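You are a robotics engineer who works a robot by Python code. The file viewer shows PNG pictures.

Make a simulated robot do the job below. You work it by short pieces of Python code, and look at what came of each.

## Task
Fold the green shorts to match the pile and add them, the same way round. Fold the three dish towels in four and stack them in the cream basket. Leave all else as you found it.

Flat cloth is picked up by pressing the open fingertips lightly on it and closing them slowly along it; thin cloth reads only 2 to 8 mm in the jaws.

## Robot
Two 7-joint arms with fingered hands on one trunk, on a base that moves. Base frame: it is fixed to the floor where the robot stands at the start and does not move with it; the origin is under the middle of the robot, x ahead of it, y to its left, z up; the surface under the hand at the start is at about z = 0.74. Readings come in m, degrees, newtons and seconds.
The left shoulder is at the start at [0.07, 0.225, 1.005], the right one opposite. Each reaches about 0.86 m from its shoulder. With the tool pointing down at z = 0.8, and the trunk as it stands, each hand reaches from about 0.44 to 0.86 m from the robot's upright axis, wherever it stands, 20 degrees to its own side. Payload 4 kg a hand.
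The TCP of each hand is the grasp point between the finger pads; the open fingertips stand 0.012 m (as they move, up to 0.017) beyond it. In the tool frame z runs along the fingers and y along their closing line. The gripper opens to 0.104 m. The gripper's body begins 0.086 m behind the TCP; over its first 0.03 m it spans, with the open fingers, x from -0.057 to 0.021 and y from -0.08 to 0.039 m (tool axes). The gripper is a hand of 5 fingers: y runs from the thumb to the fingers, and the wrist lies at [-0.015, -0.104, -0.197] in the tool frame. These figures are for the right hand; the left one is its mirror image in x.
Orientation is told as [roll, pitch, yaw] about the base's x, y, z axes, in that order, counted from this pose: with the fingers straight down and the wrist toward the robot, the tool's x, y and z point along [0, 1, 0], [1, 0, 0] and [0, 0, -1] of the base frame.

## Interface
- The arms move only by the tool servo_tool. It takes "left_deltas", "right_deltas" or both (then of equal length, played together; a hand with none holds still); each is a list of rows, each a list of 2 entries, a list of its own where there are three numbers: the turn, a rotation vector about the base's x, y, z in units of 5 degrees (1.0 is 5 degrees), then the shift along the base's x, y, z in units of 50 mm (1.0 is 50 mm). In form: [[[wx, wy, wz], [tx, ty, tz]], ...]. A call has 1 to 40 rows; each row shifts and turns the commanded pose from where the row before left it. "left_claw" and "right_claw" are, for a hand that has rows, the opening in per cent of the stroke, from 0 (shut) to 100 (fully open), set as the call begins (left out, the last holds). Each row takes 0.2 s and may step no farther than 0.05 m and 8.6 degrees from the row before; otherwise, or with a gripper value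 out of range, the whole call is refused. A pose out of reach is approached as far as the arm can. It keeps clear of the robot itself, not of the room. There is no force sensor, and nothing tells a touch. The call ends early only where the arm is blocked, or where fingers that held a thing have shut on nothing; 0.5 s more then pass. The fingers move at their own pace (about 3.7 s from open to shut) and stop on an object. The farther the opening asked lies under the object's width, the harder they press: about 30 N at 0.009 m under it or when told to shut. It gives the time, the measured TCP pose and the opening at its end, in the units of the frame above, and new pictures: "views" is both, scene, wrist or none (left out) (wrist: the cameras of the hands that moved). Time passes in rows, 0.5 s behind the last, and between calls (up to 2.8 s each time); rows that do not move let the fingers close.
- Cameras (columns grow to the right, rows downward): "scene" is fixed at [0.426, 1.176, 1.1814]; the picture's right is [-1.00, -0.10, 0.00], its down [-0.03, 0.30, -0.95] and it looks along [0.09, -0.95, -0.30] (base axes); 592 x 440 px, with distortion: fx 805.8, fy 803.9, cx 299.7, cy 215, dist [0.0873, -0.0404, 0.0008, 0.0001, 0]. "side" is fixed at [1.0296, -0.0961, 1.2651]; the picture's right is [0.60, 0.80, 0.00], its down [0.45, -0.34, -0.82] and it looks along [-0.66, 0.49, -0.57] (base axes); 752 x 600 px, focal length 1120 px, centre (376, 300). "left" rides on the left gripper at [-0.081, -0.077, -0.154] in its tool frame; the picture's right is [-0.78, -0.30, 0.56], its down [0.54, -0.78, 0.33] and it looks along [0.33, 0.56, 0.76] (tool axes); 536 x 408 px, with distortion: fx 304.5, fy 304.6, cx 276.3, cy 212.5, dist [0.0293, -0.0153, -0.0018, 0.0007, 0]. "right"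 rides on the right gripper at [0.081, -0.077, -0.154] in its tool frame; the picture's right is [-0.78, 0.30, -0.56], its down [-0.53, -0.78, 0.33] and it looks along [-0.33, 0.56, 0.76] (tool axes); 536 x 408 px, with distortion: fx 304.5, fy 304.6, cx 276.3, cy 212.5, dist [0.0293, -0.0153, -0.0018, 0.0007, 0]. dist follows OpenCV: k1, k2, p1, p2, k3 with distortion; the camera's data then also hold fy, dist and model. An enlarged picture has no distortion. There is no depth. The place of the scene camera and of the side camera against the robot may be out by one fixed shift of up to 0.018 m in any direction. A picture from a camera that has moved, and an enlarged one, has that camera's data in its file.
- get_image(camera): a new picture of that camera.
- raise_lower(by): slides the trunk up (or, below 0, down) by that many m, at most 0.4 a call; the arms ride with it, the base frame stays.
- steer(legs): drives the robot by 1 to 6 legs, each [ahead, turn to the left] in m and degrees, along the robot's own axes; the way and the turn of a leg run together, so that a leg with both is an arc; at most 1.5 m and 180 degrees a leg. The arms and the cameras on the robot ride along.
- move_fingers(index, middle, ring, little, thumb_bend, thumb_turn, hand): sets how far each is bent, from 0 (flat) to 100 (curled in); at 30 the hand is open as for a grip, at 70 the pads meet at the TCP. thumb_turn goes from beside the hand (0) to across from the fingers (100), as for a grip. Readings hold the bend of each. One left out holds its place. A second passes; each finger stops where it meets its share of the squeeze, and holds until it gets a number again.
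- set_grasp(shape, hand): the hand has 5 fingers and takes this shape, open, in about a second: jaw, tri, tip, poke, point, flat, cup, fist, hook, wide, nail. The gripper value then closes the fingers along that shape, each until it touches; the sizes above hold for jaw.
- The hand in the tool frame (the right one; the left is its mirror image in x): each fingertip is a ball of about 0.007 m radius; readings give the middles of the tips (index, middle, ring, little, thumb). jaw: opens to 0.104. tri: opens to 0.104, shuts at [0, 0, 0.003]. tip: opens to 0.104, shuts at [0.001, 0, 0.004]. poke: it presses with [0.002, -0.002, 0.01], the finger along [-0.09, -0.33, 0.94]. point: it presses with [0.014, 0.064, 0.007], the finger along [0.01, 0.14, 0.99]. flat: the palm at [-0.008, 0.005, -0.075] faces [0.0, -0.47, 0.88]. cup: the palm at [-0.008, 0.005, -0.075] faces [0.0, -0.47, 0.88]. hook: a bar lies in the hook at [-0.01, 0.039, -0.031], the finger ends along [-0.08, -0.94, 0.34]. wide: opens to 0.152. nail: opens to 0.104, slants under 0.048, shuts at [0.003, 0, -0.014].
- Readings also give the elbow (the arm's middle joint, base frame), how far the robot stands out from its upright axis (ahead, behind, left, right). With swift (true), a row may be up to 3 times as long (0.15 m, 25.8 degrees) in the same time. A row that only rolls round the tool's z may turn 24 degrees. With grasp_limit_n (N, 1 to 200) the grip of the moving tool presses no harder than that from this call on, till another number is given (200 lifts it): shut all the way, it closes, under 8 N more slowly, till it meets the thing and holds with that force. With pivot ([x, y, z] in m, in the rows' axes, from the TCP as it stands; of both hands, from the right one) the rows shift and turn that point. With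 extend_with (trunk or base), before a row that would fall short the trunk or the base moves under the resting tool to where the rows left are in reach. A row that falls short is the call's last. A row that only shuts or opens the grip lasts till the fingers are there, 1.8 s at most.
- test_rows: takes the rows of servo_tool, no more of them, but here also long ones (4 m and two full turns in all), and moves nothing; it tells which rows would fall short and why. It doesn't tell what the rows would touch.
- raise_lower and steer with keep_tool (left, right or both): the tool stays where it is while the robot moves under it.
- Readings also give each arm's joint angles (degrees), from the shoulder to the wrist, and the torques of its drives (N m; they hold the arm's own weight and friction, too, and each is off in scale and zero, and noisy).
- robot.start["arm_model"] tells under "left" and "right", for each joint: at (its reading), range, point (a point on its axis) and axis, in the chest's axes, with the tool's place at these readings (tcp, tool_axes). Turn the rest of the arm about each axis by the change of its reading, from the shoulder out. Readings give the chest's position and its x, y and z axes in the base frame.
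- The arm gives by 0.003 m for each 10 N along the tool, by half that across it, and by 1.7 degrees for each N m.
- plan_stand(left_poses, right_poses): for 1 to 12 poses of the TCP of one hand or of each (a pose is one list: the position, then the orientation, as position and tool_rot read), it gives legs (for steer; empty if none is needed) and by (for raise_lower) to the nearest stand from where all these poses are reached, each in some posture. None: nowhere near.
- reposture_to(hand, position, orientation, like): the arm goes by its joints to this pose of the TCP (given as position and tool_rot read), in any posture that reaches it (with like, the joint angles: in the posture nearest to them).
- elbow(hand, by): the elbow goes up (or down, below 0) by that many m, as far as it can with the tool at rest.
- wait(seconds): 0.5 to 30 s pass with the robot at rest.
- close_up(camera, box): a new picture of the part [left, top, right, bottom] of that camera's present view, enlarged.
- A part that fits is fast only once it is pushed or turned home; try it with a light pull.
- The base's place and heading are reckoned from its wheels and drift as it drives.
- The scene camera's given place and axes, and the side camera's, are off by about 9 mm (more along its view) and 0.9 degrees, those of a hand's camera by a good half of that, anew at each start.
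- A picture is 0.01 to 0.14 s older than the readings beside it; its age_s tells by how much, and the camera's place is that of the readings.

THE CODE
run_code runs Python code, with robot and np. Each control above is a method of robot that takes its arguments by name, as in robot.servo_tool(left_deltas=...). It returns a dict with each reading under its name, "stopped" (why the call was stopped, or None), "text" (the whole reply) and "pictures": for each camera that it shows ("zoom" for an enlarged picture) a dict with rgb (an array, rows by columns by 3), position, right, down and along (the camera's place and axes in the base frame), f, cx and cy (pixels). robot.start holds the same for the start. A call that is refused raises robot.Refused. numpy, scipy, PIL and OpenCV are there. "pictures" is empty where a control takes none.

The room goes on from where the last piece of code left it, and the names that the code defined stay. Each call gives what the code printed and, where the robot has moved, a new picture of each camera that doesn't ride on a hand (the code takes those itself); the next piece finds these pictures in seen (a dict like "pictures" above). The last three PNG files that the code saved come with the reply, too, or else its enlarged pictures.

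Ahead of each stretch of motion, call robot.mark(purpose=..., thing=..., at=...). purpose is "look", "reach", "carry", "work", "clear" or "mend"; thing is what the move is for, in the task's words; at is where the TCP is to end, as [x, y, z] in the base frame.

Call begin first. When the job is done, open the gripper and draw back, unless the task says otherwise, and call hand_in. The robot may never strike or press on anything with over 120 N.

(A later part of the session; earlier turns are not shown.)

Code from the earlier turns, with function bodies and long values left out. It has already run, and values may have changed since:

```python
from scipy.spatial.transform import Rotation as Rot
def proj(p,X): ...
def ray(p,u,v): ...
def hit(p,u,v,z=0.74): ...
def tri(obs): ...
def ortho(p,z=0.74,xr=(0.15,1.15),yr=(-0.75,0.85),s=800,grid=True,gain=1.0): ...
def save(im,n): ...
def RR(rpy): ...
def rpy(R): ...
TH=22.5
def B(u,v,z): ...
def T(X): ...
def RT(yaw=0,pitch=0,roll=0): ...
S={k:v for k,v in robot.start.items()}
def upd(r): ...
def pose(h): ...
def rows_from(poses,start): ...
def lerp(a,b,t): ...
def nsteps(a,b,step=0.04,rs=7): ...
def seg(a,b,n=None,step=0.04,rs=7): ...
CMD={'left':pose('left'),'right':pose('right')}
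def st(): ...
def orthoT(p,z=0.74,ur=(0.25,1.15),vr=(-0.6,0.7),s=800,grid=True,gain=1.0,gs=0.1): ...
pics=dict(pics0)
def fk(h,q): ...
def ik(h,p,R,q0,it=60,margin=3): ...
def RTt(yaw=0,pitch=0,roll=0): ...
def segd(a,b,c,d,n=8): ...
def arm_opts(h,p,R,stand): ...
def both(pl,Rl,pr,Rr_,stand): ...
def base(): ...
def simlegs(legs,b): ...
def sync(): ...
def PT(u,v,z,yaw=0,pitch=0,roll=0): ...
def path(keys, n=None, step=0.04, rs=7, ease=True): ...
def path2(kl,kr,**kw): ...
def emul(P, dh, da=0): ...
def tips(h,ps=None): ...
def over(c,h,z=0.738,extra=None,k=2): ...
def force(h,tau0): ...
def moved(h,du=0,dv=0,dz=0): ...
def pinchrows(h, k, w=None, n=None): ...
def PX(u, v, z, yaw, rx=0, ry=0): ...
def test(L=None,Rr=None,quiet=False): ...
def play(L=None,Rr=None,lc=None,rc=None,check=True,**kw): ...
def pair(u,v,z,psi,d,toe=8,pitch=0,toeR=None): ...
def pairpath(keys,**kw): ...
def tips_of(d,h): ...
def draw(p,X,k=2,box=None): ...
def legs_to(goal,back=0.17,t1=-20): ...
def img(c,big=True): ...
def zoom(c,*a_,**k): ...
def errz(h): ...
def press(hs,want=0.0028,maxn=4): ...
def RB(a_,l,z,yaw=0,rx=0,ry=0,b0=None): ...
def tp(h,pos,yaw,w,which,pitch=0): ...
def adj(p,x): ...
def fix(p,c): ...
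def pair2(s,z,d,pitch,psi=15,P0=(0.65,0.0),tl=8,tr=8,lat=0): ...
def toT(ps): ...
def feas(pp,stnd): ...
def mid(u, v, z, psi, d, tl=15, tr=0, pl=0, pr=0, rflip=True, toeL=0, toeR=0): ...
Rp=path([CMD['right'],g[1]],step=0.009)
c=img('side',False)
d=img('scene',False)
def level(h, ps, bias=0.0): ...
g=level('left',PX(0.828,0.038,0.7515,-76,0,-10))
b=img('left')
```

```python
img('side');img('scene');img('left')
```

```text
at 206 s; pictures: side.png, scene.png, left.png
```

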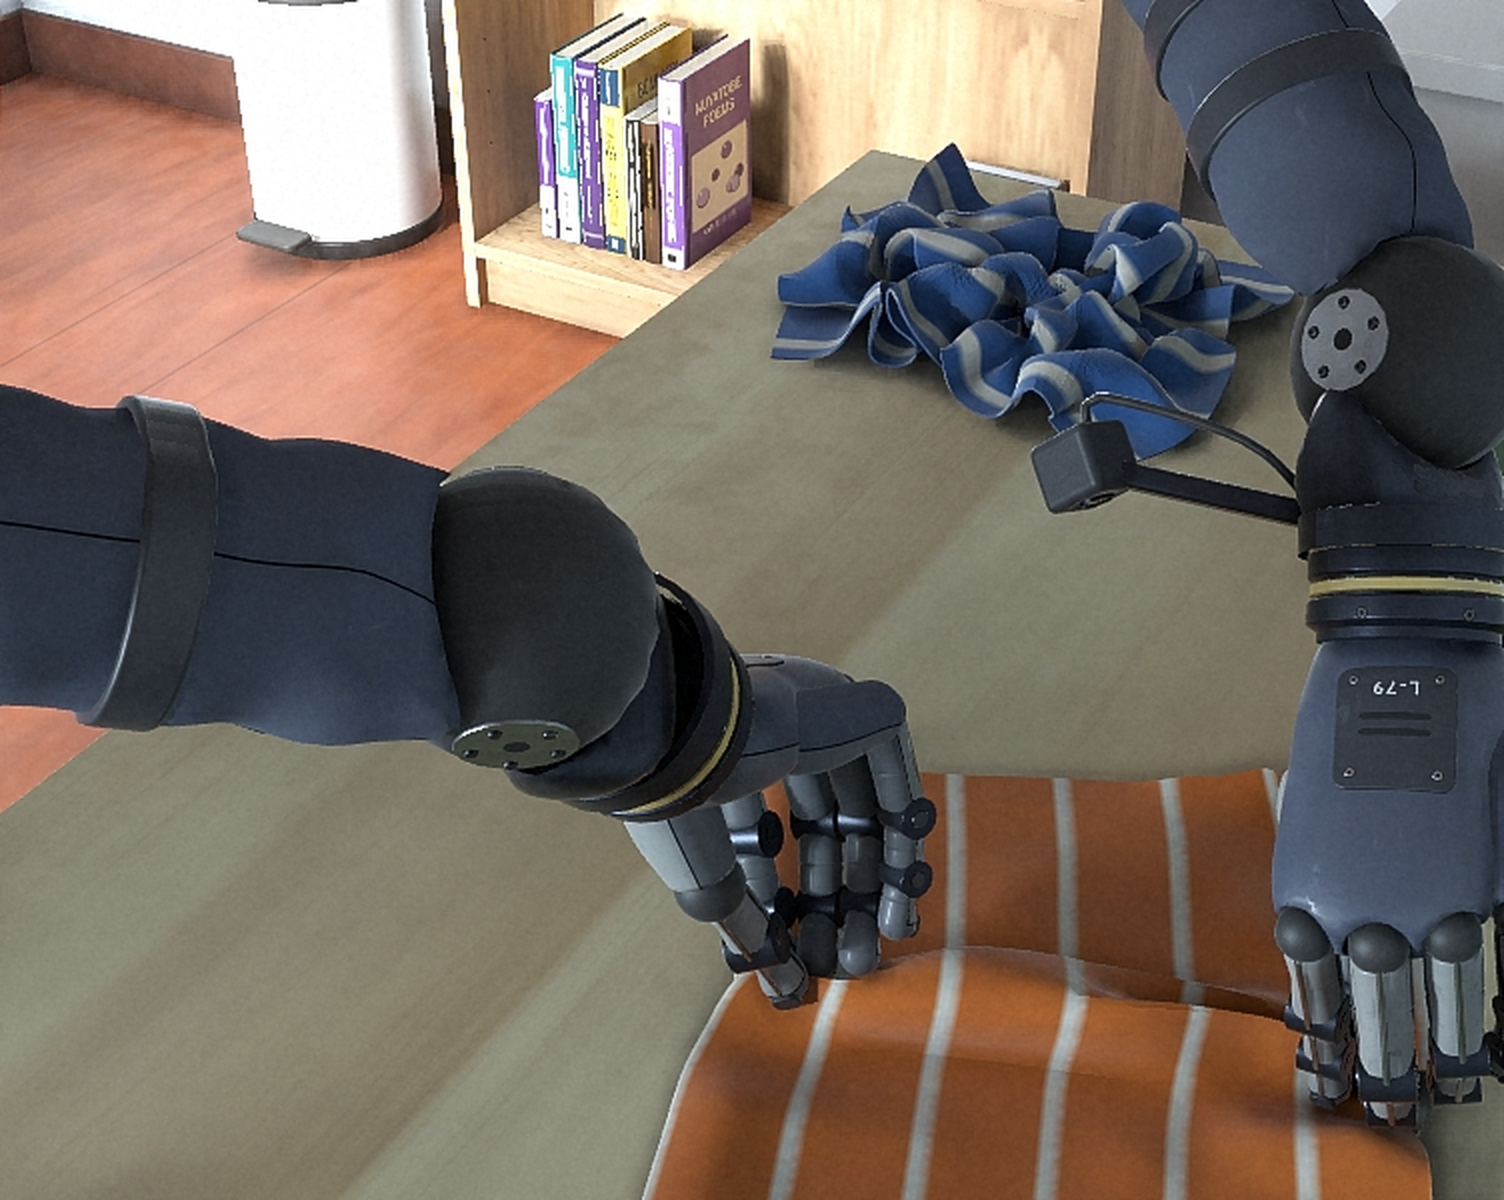

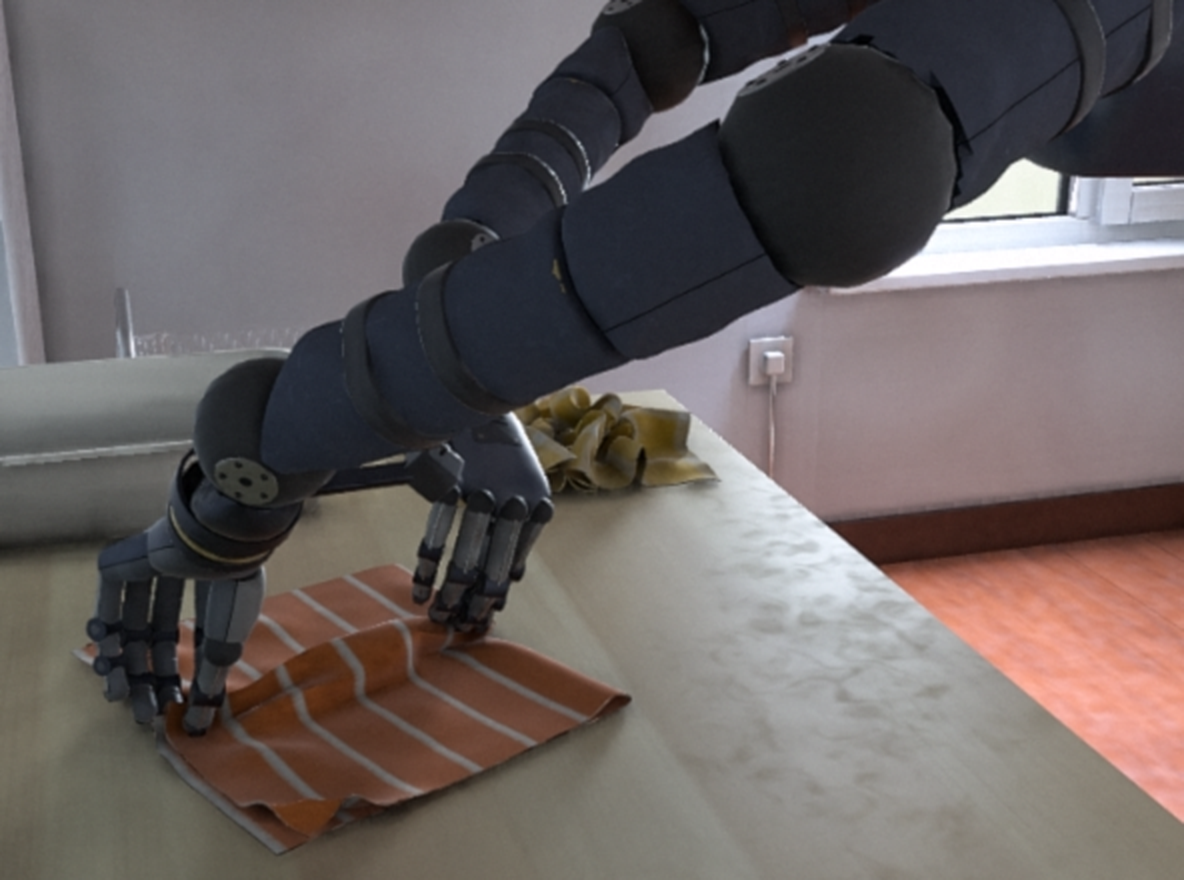

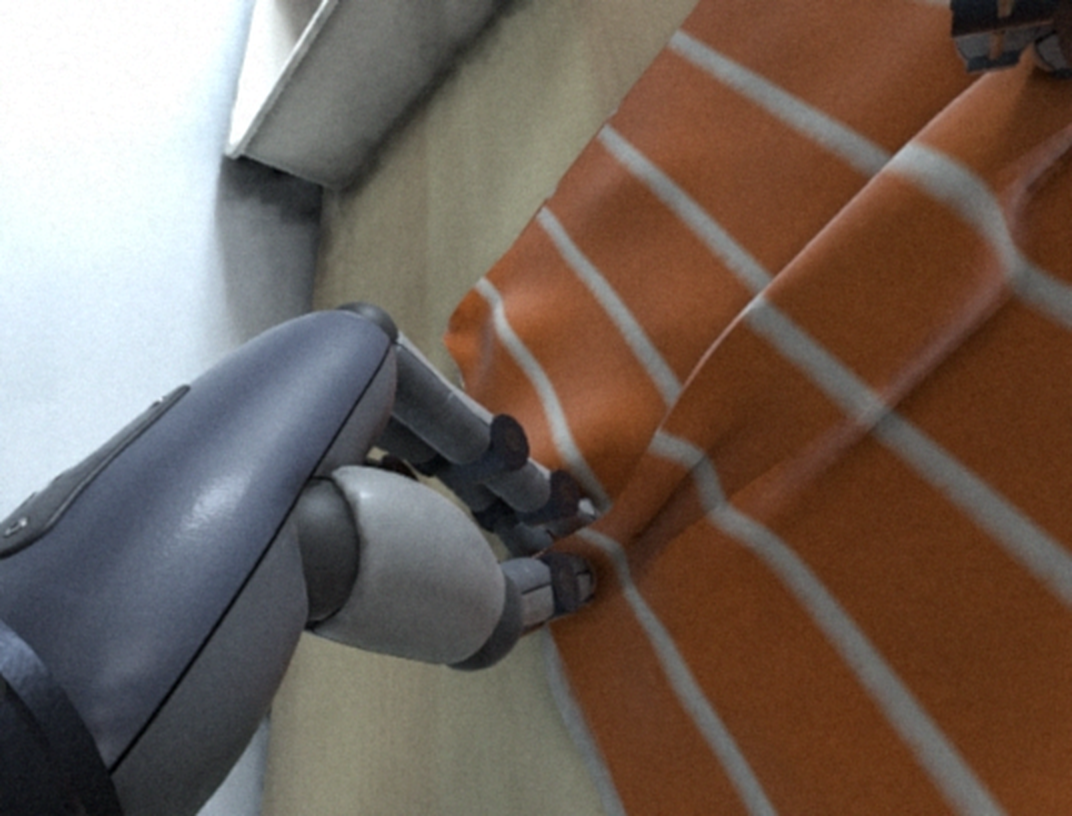

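```python
robot.mark(purpose="carry",thing="orange dish towel",at=[float(x) for x in B(0.828,0.038,0.83)])
k=mid(0.739,0.0125,0.83,15,0.187,12,15,toeR=-3)
L,Rr=pairpath([k],step=0.018)
play(L,Rr)
img('side');img('scene');img('left')
```

```text
left T [0.8287 0.0376 0.8301] rpy [ 12.    0.1 -75.2] w 0.0 err [-0.6  0.9  0.1] q [74.4, 48.3, -99.6, 77.7, 96.2, -29.6, -37.8] elb [0.58 0.34 1.15]
right T [ 0.6488 -0.0116  0.8305] rpy [-14.9  -1.  102.1] w 0.0 err [0.1 0.1 0.5] q [74.6, 5.0, -103.3, 73.5, 109.6, -39.8, -71.8] elb [ 0.45 -0.35  1.12]
t 208.2 chest [ 0.153 -0.003  1.214]
at 208 s; pictures: scene, side, side.png, scene.png, left.png
```

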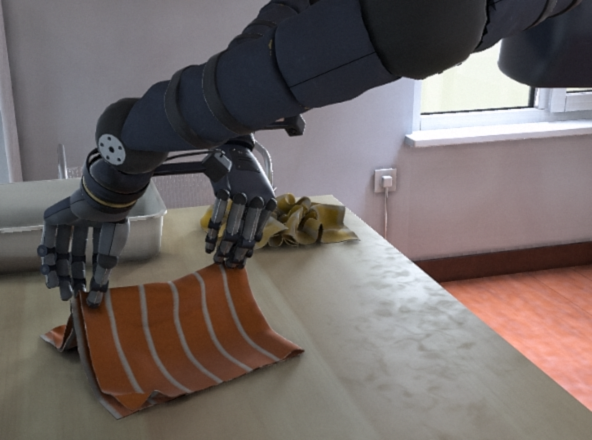

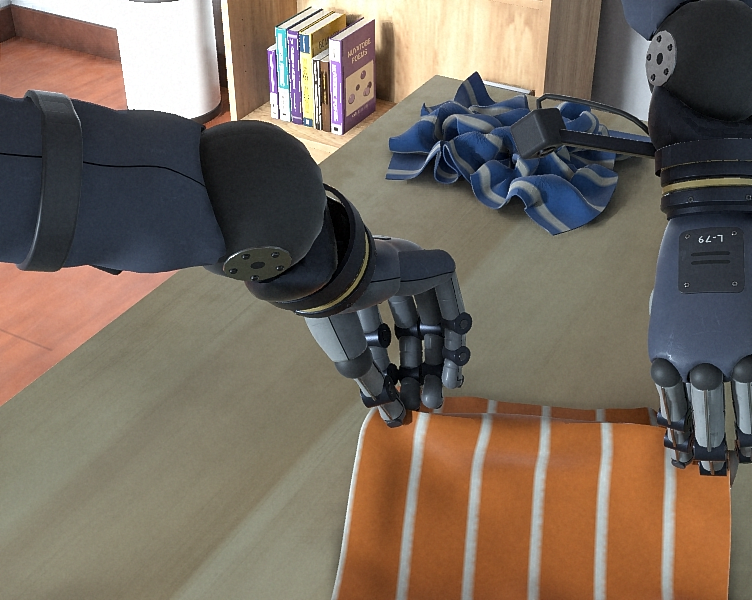

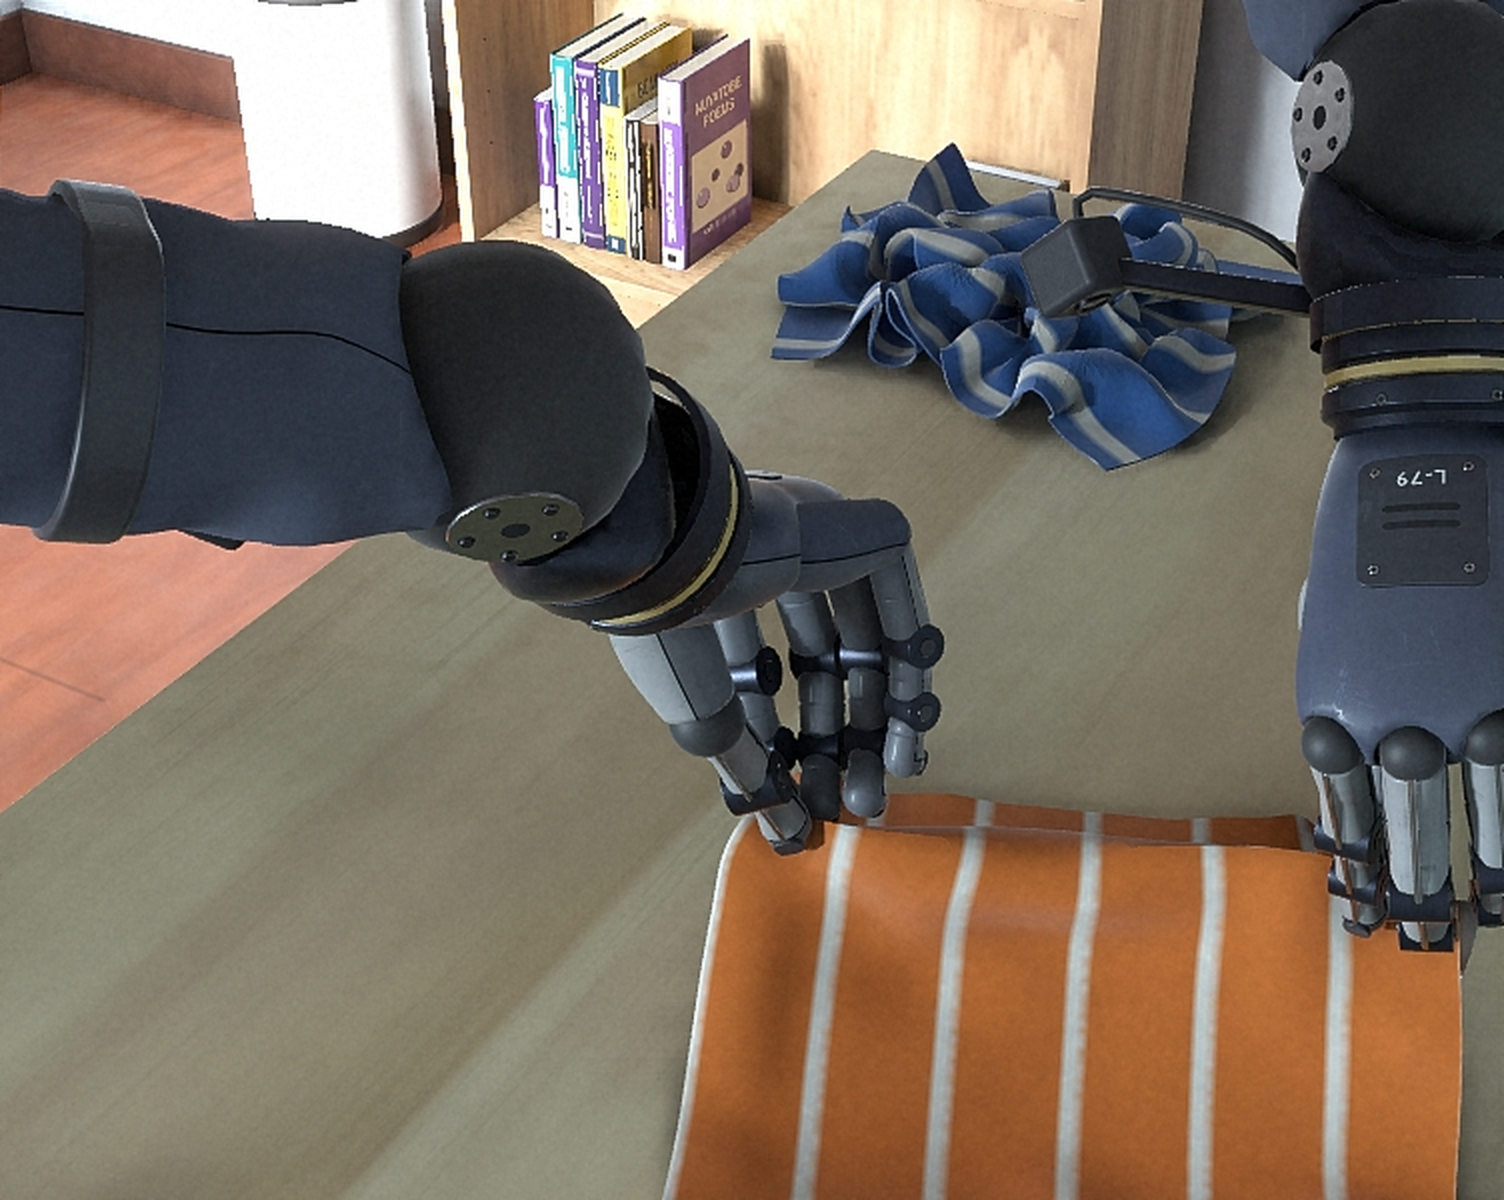

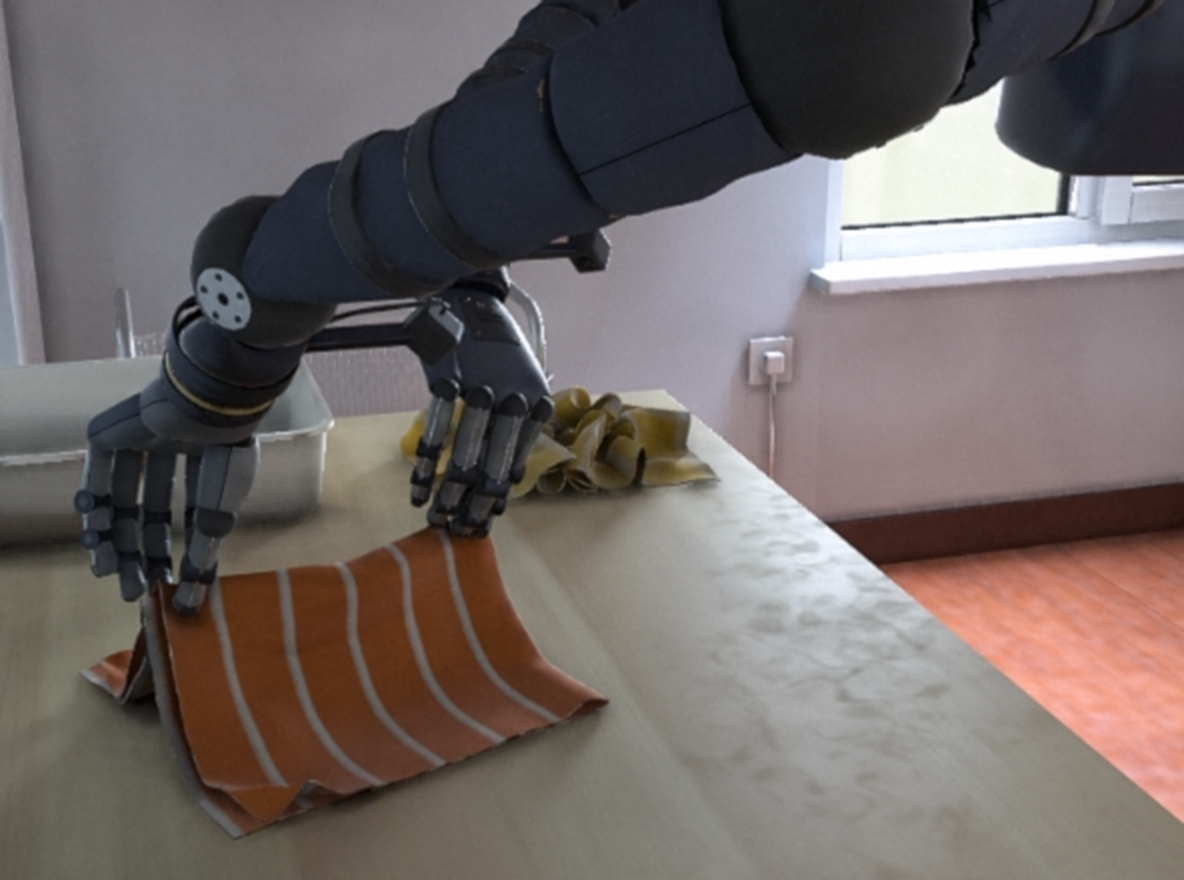

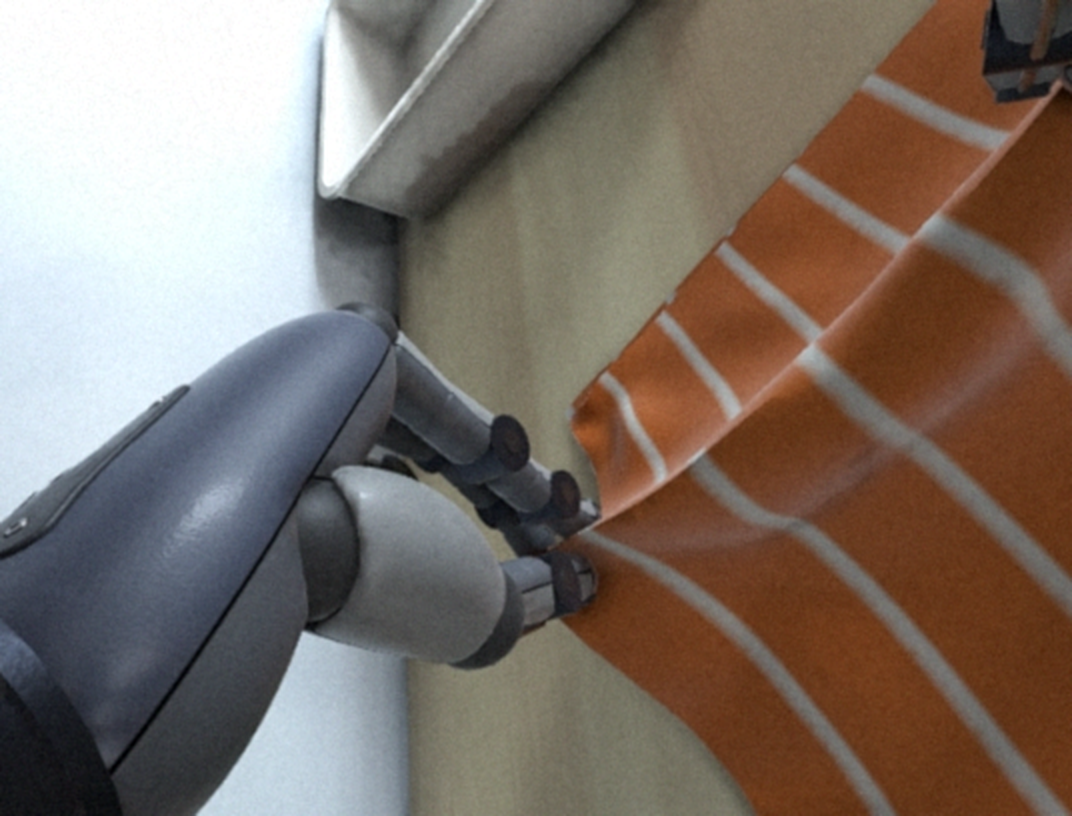

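```python
keysB=[mid(0.872,-0.47,0.97,0,0.187,15,15),mid(0.872,-0.48,0.89,0,0.187,15,15),mid(0.872,-0.33,0.768,0,0.187,15,15),mid(0.872,-0.33,0.88,0,0.187,15,15)]
for stn in [(0.29,-0.075,-38),(0.29,-0.12,-38),(0.29,-0.135,-45),(0.30,-0.15,-40),(0.30,-0.15,-35),(0.29,-0.10,-45)]:
    print(stn,[round(feas(k,stn+(1.214,)),3) for k in keysB])
k=mid(0.739,0.0125,0.99,15,0.187,15,15)
L,Rr=pairpath([k],step=0.03);test(L,Rr)
```

```text
(0.29, -0.075, -38) [np.float64(0.186), -1, np.float64(0.186), np.float64(0.186)]
(0.29, -0.12, -38) [np.float64(0.186), np.float64(0.186), np.float64(0.186), np.float64(0.186)]
(0.29, -0.135, -45) [np.float64(0.186), np.float64(0.186), np.float64(0.186), np.float64(0.186)]
(0.3, -0.15, -40) [np.float64(0.186), np.float64(0.186), np.float64(0.186), np.float64(0.186)]
(0.3, -0.15, -35) [np.float64(0.186), np.float64(0.186), np.float64(0.186), np.float64(0.186)]
(0.29, -0.1, -45) [np.float64(0.186), -1, np.float64(0.186), np.float64(0.186)]
every row is in reach
at 208 s; pictures: scene, side
```

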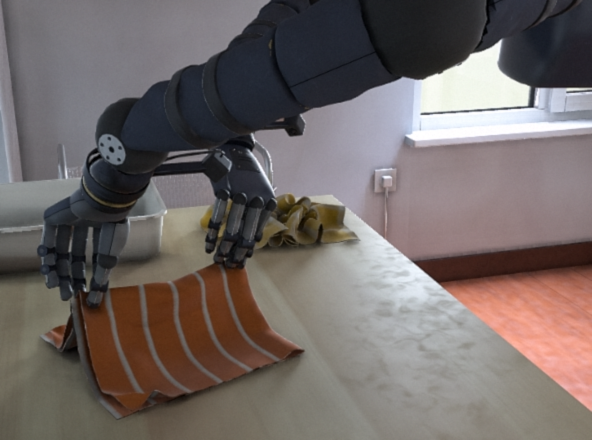

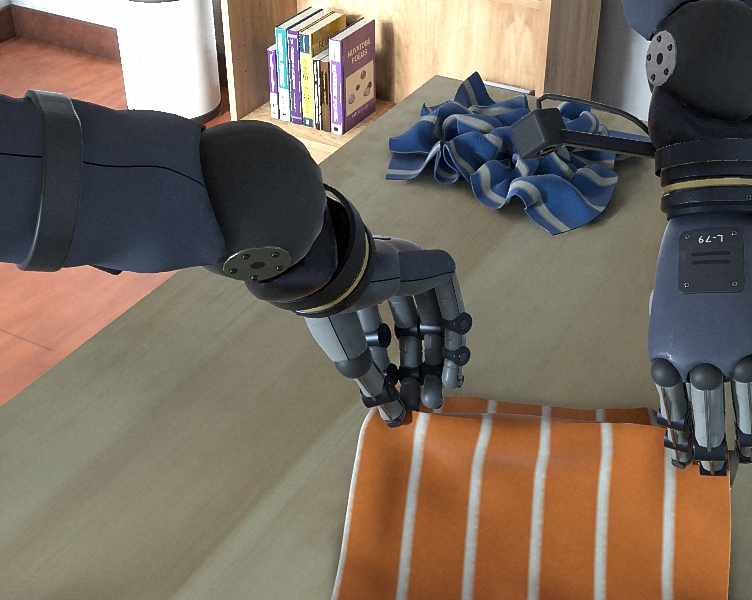

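```python
robot.mark(purpose="carry",thing="orange dish towel",at=[float(x) for x in k[0][0]])
play(L,Rr)
legs=[[0.015,-28],[0.18,5]]
print(simlegs(legs,base()))
img('side');img('scene')
```

```text
left T [0.8292 0.0373 0.9911] rpy [ 14.9  -0.2 -75.1] w 0.0 err [-0.1  0.6  1.1] q [91.8, 54.8, -97.6, 90.1, 93.3, -44.1, -27.4] elb [0.57 0.37 1.22]
right T [ 0.6485 -0.0116  0.9913] rpy [-1.510e+01  1.000e-01  1.049e+02] w 0.0 err [-0.1  0.1  1.3] q [90.5, 7.8, -95.7, 82.8, 114.8, -51.3, -63.0] elb [ 0.45 -0.37  1.22]
t 210.2 chest [ 0.153 -0.003  1.215]
[  0.29787233  -0.13459982 -41.7       ]
at 211 s; pictures: scene, side, side.png, scene.png
```

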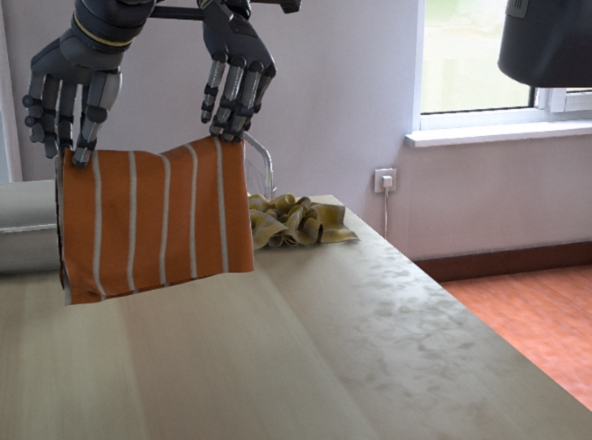

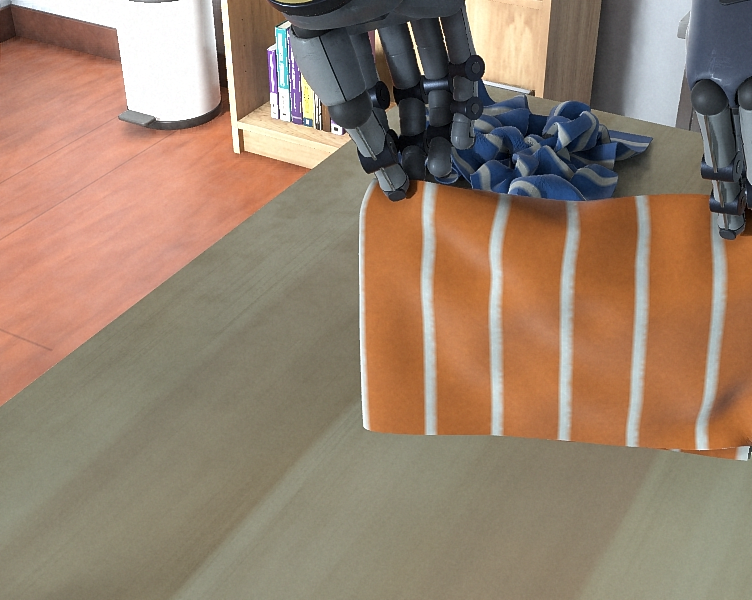

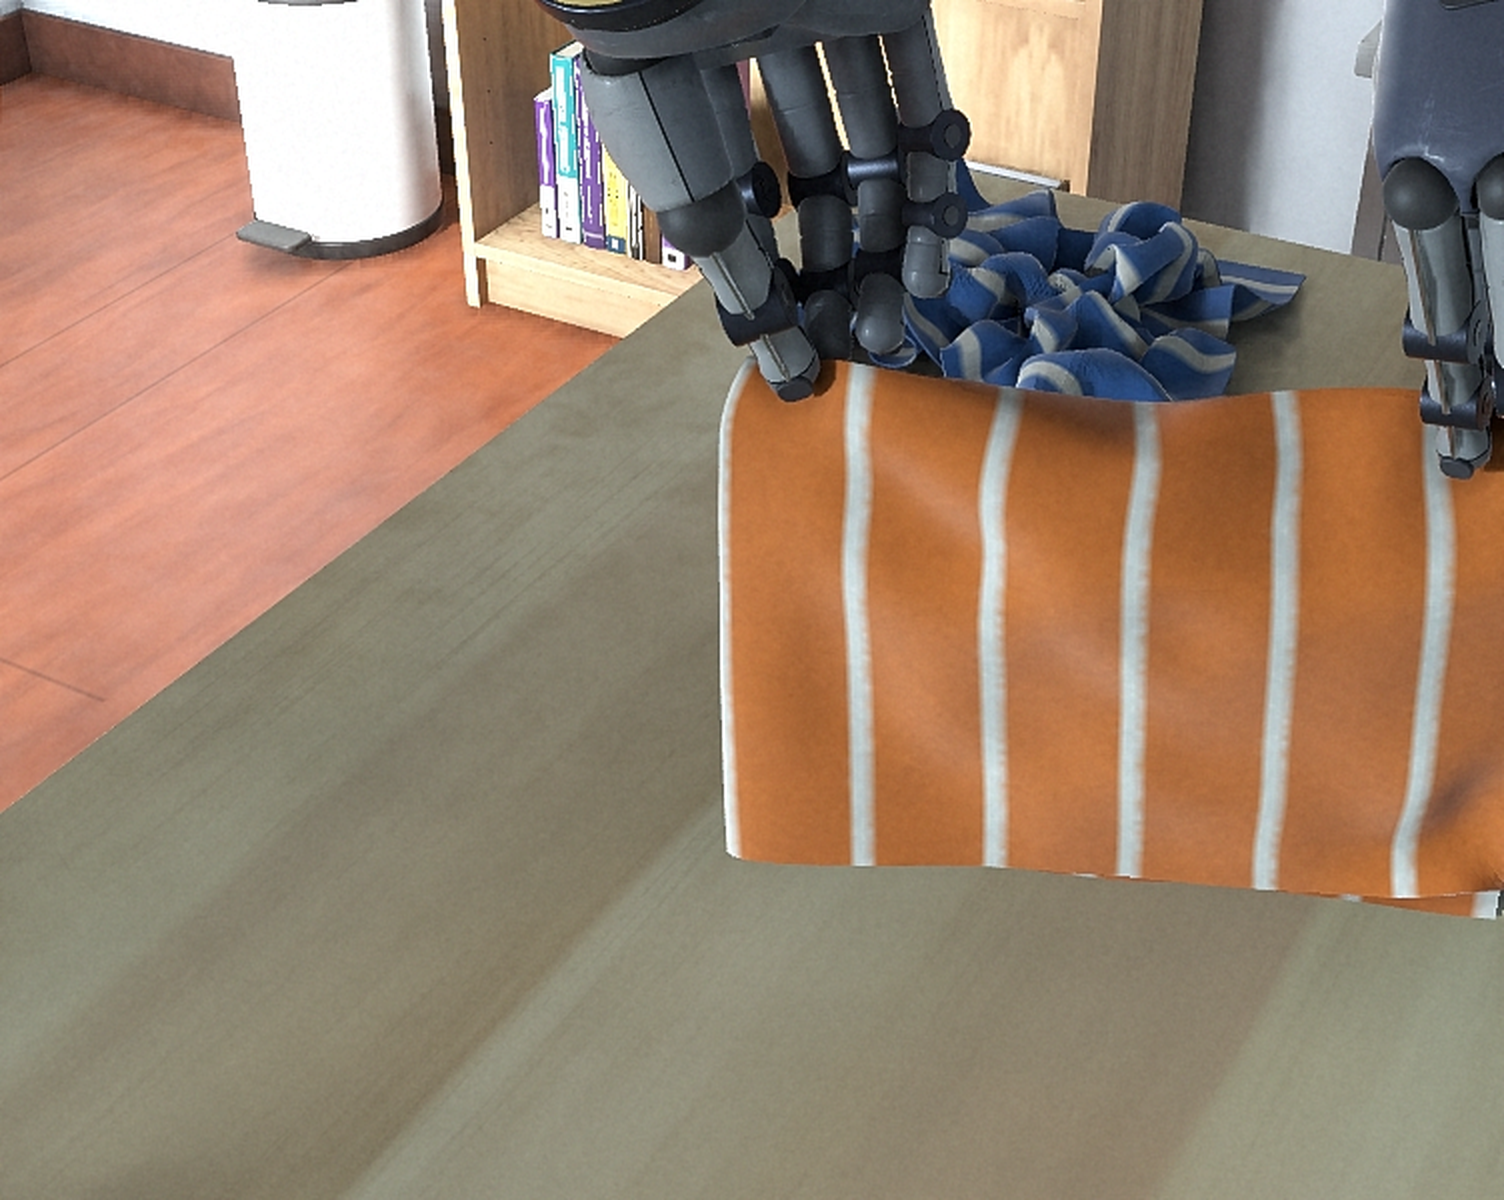

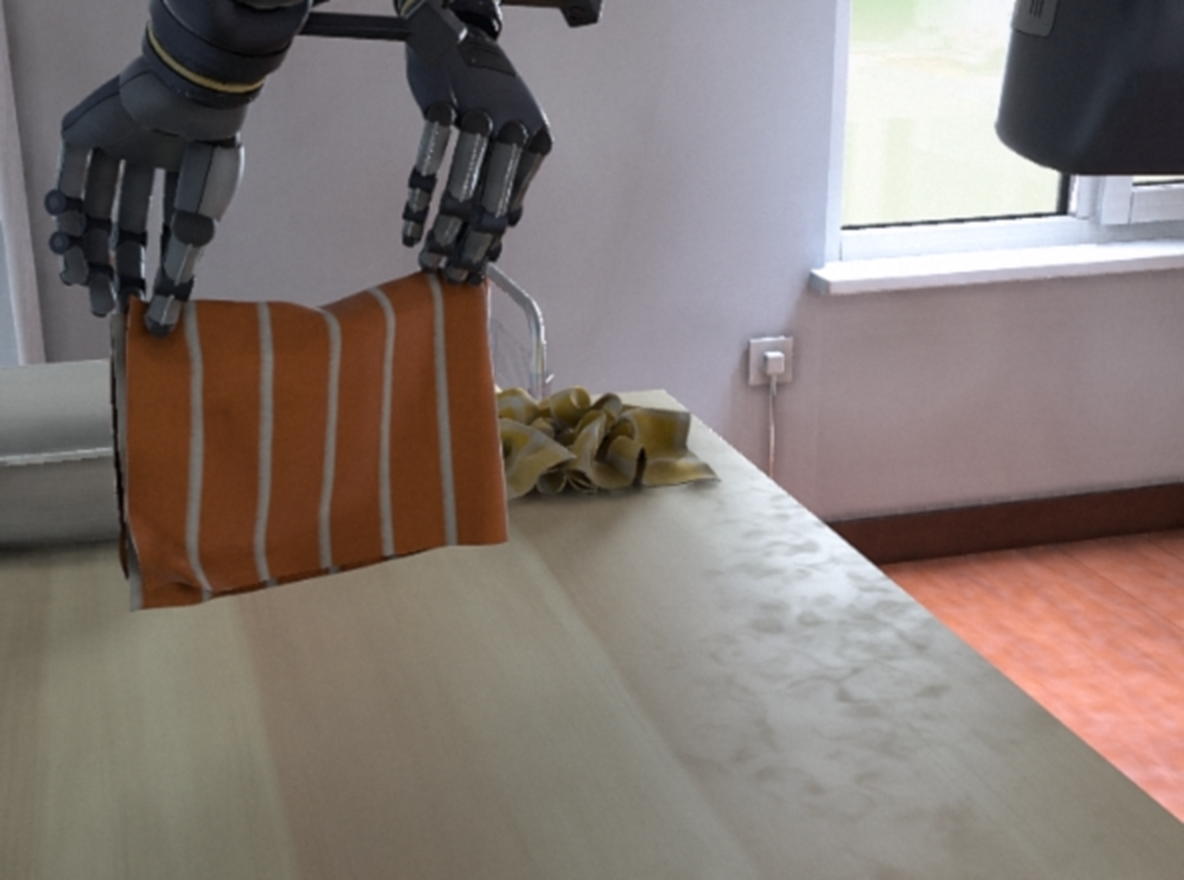

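```python
X=tri([(pics['side'],735/2,857/2),(pics['scene'],507/2,541/2)]);print(X)
X=X[0] if isinstance(X,tuple) else X
print(T(X))
X=tri([(pics['side'],1497/2,916/2),(pics['scene'],133/2,609/2)]);print(X)
X=X[0] if isinstance(X,tuple) else X
print(T(X))
```

```text
(array([0.59184341, 0.22122147, 0.80867909]), [0.0045, 0.0045])
[ 0.6314498  -0.02210668  0.80867909]
(array([0.76932374, 0.37278852, 0.82572665]), [0.0006, 0.0006])
[0.85342245 0.05000424 0.82572665]
at 211 s; pictures: none, as the robot has not moved
```

```python
robot.mark(purpose="carry",thing="orange dish towel",at=[float(x) for x in B(0.93,-0.36,1.02)])
k=mid(0.739,0.0125,1.02,15,0.189,15,15)
L,Rr=pairpath([k],step=0.02);play(L,Rr)
r=upd(robot.steer(legs=legs));print(r['stopped']);sync();st();print(base())
img('side');img('left');img('right')
```

```text
left T [0.8299 0.0374 1.0209] rpy [ 14.9  -0.3 -75.1] w 0.0 err [-0.4  0.4  0.9] q [94.1, 55.0, -95.8, 90.2, 94.7, -47.9, -27.4] elb [0.57 0.37 1.23]
right T [ 0.6477 -0.0124  1.0207] rpy [-1.500e+01  1.000e-01  1.049e+02] w 0.0 err [-0.1 -0.4  0.7] q [92.7, 8.2, -93.4, 83.3, 115.8, -53.9, -61.6] elb [ 0.45 -0.37  1.23]
t 212.0 chest [ 0.153 -0.003  1.215]
None
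left T [ 0.9344 -0.3588  1.0207] rpy [ 15.1   0.  -97.9] w 0.0 err [0. 0. 0.] q [94.1, 54.9, -95.9, 90.2, 94.3, -48.1, -27.2] elb [0.82 0.05 1.23]
right T [ 0.7472 -0.3344  1.0205] rpy [-15.1   0.1  82.1] w 0.0 err [0. 0. 0.] q [92.6, 8.1, -93.4, 83.2, 115.7, -53.9, -61.6] elb [ 0.43 -0.59  1.23]
t 215.7 chest [ 0.294 -0.134  1.215]
(np.float64(0.29729064204565336), np.float64(-0.1349398908851018), -41.3)
at 217 s; pictures: scene, side, side.png, left.png, right.png
```

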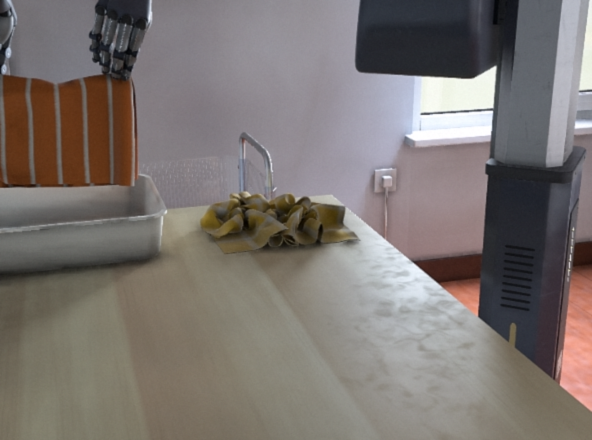

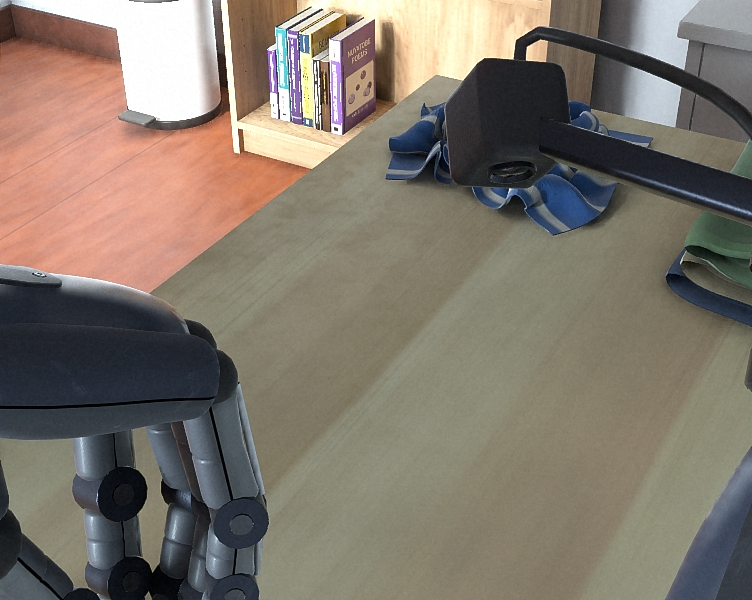

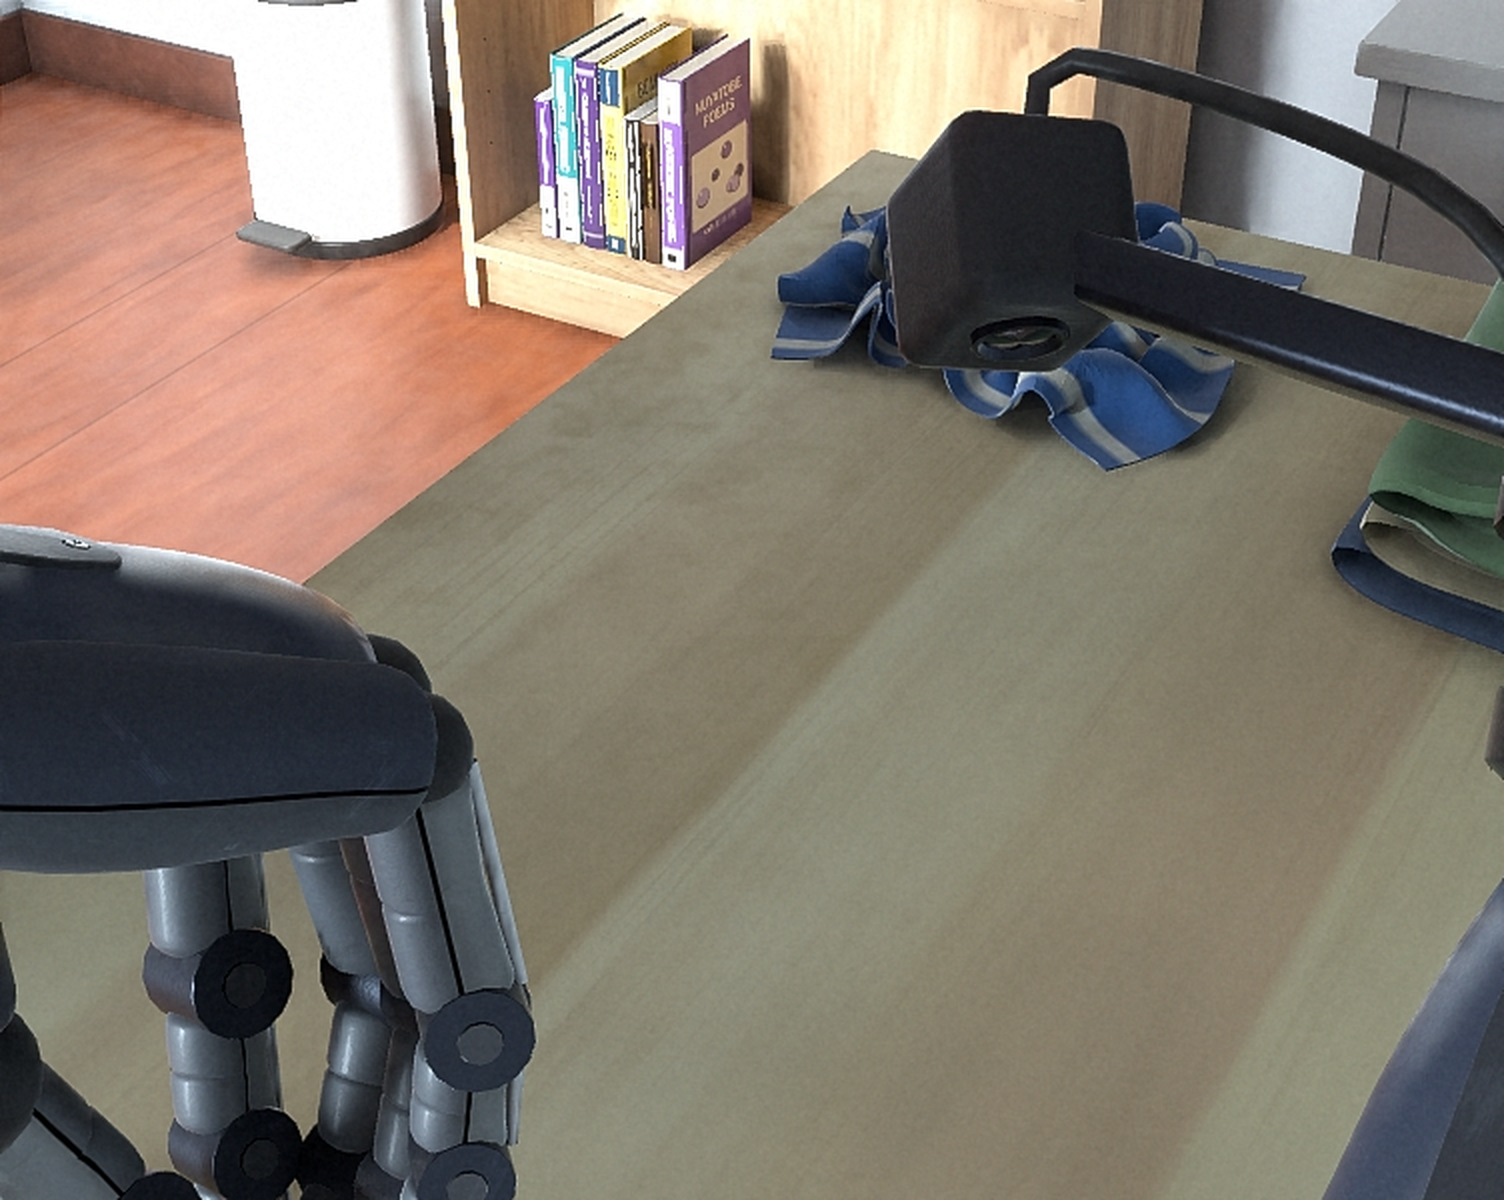

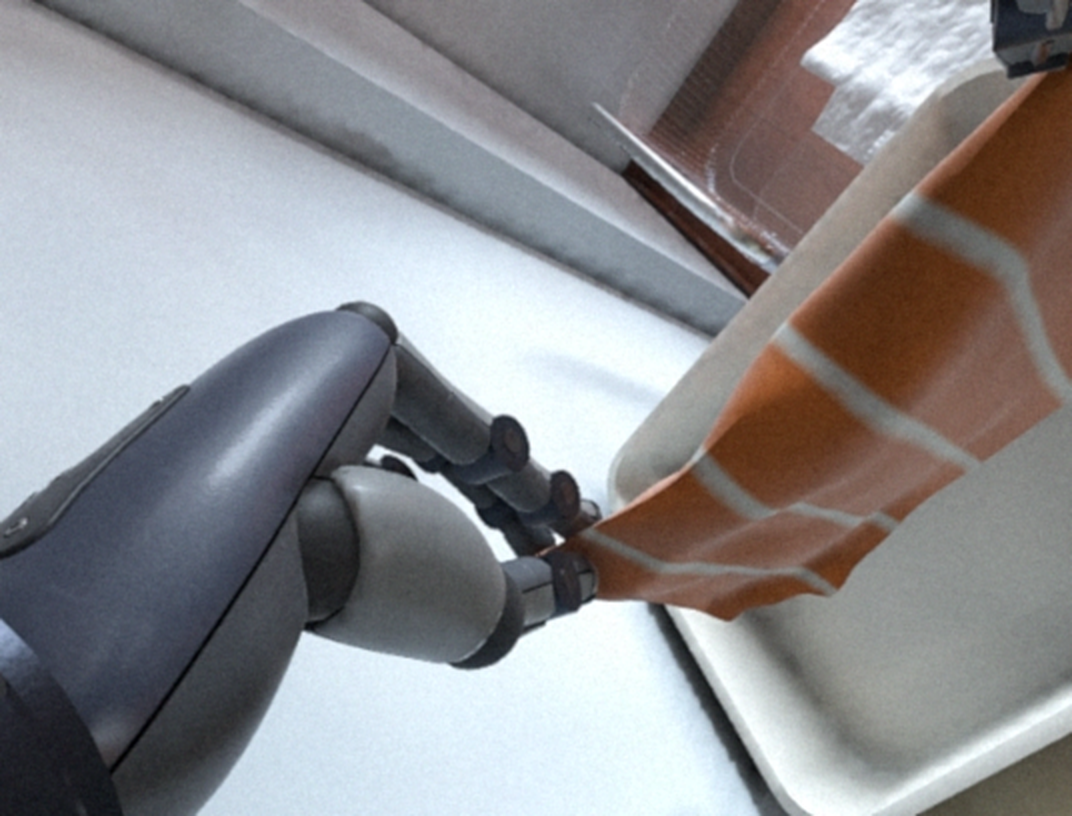

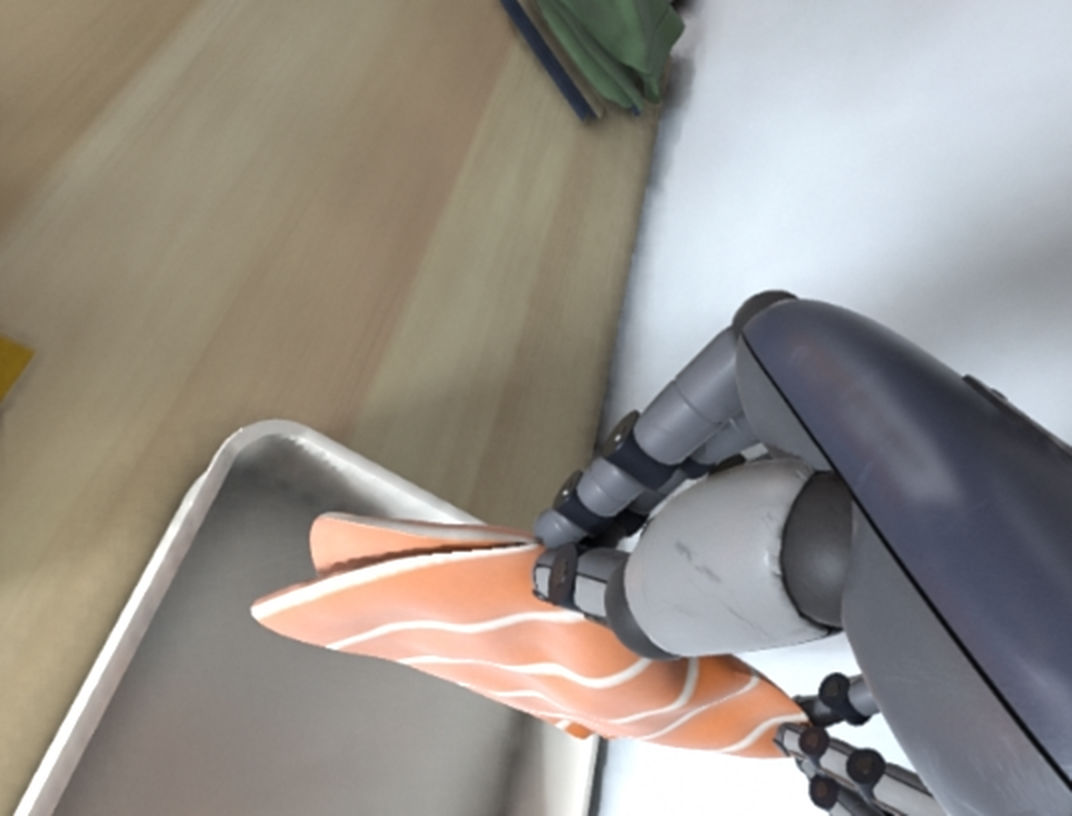

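```python
uB=0.864;dB=0.189
kb1=[mid(uB,-0.42,0.985,0,dB,15,15),mid(uB,-0.47,0.945,0,dB,15,15),mid(uB,-0.505,0.928,0,dB,15,15)]
kb2=[mid(uB,-0.495,0.910,0,dB,15,15),mid(uB,-0.46,0.885,0,dB,15,15),mid(uB,-0.41,0.84,0,dB,15,15),mid(uB,-0.36,0.797,0,dB,15,15),mid(uB,-0.33,0.77,0,dB,15,15)]
L,Rr=pairpath(kb1+kb2,step=0.03);print(len(L));test(L,Rr)
# overlay the basket's rim to check the drift
rim=[B(0.709,-0.268,0.82),B(1.035,-0.268,0.82),B(1.035,-0.507,0.82),B(0.709,-0.507,0.82),B(0.87,-0.268,0.82),B(0.87,-0.507,0.82),B(0.709,-0.39,0.82),B(1.035,-0.39,0.82)]
over('left','left',extra=rim);over('right','right',extra=rim)
```

```text
17
every row is in reach
at 217 s; pictures: scene, side, left_o.png, right_o.png
```

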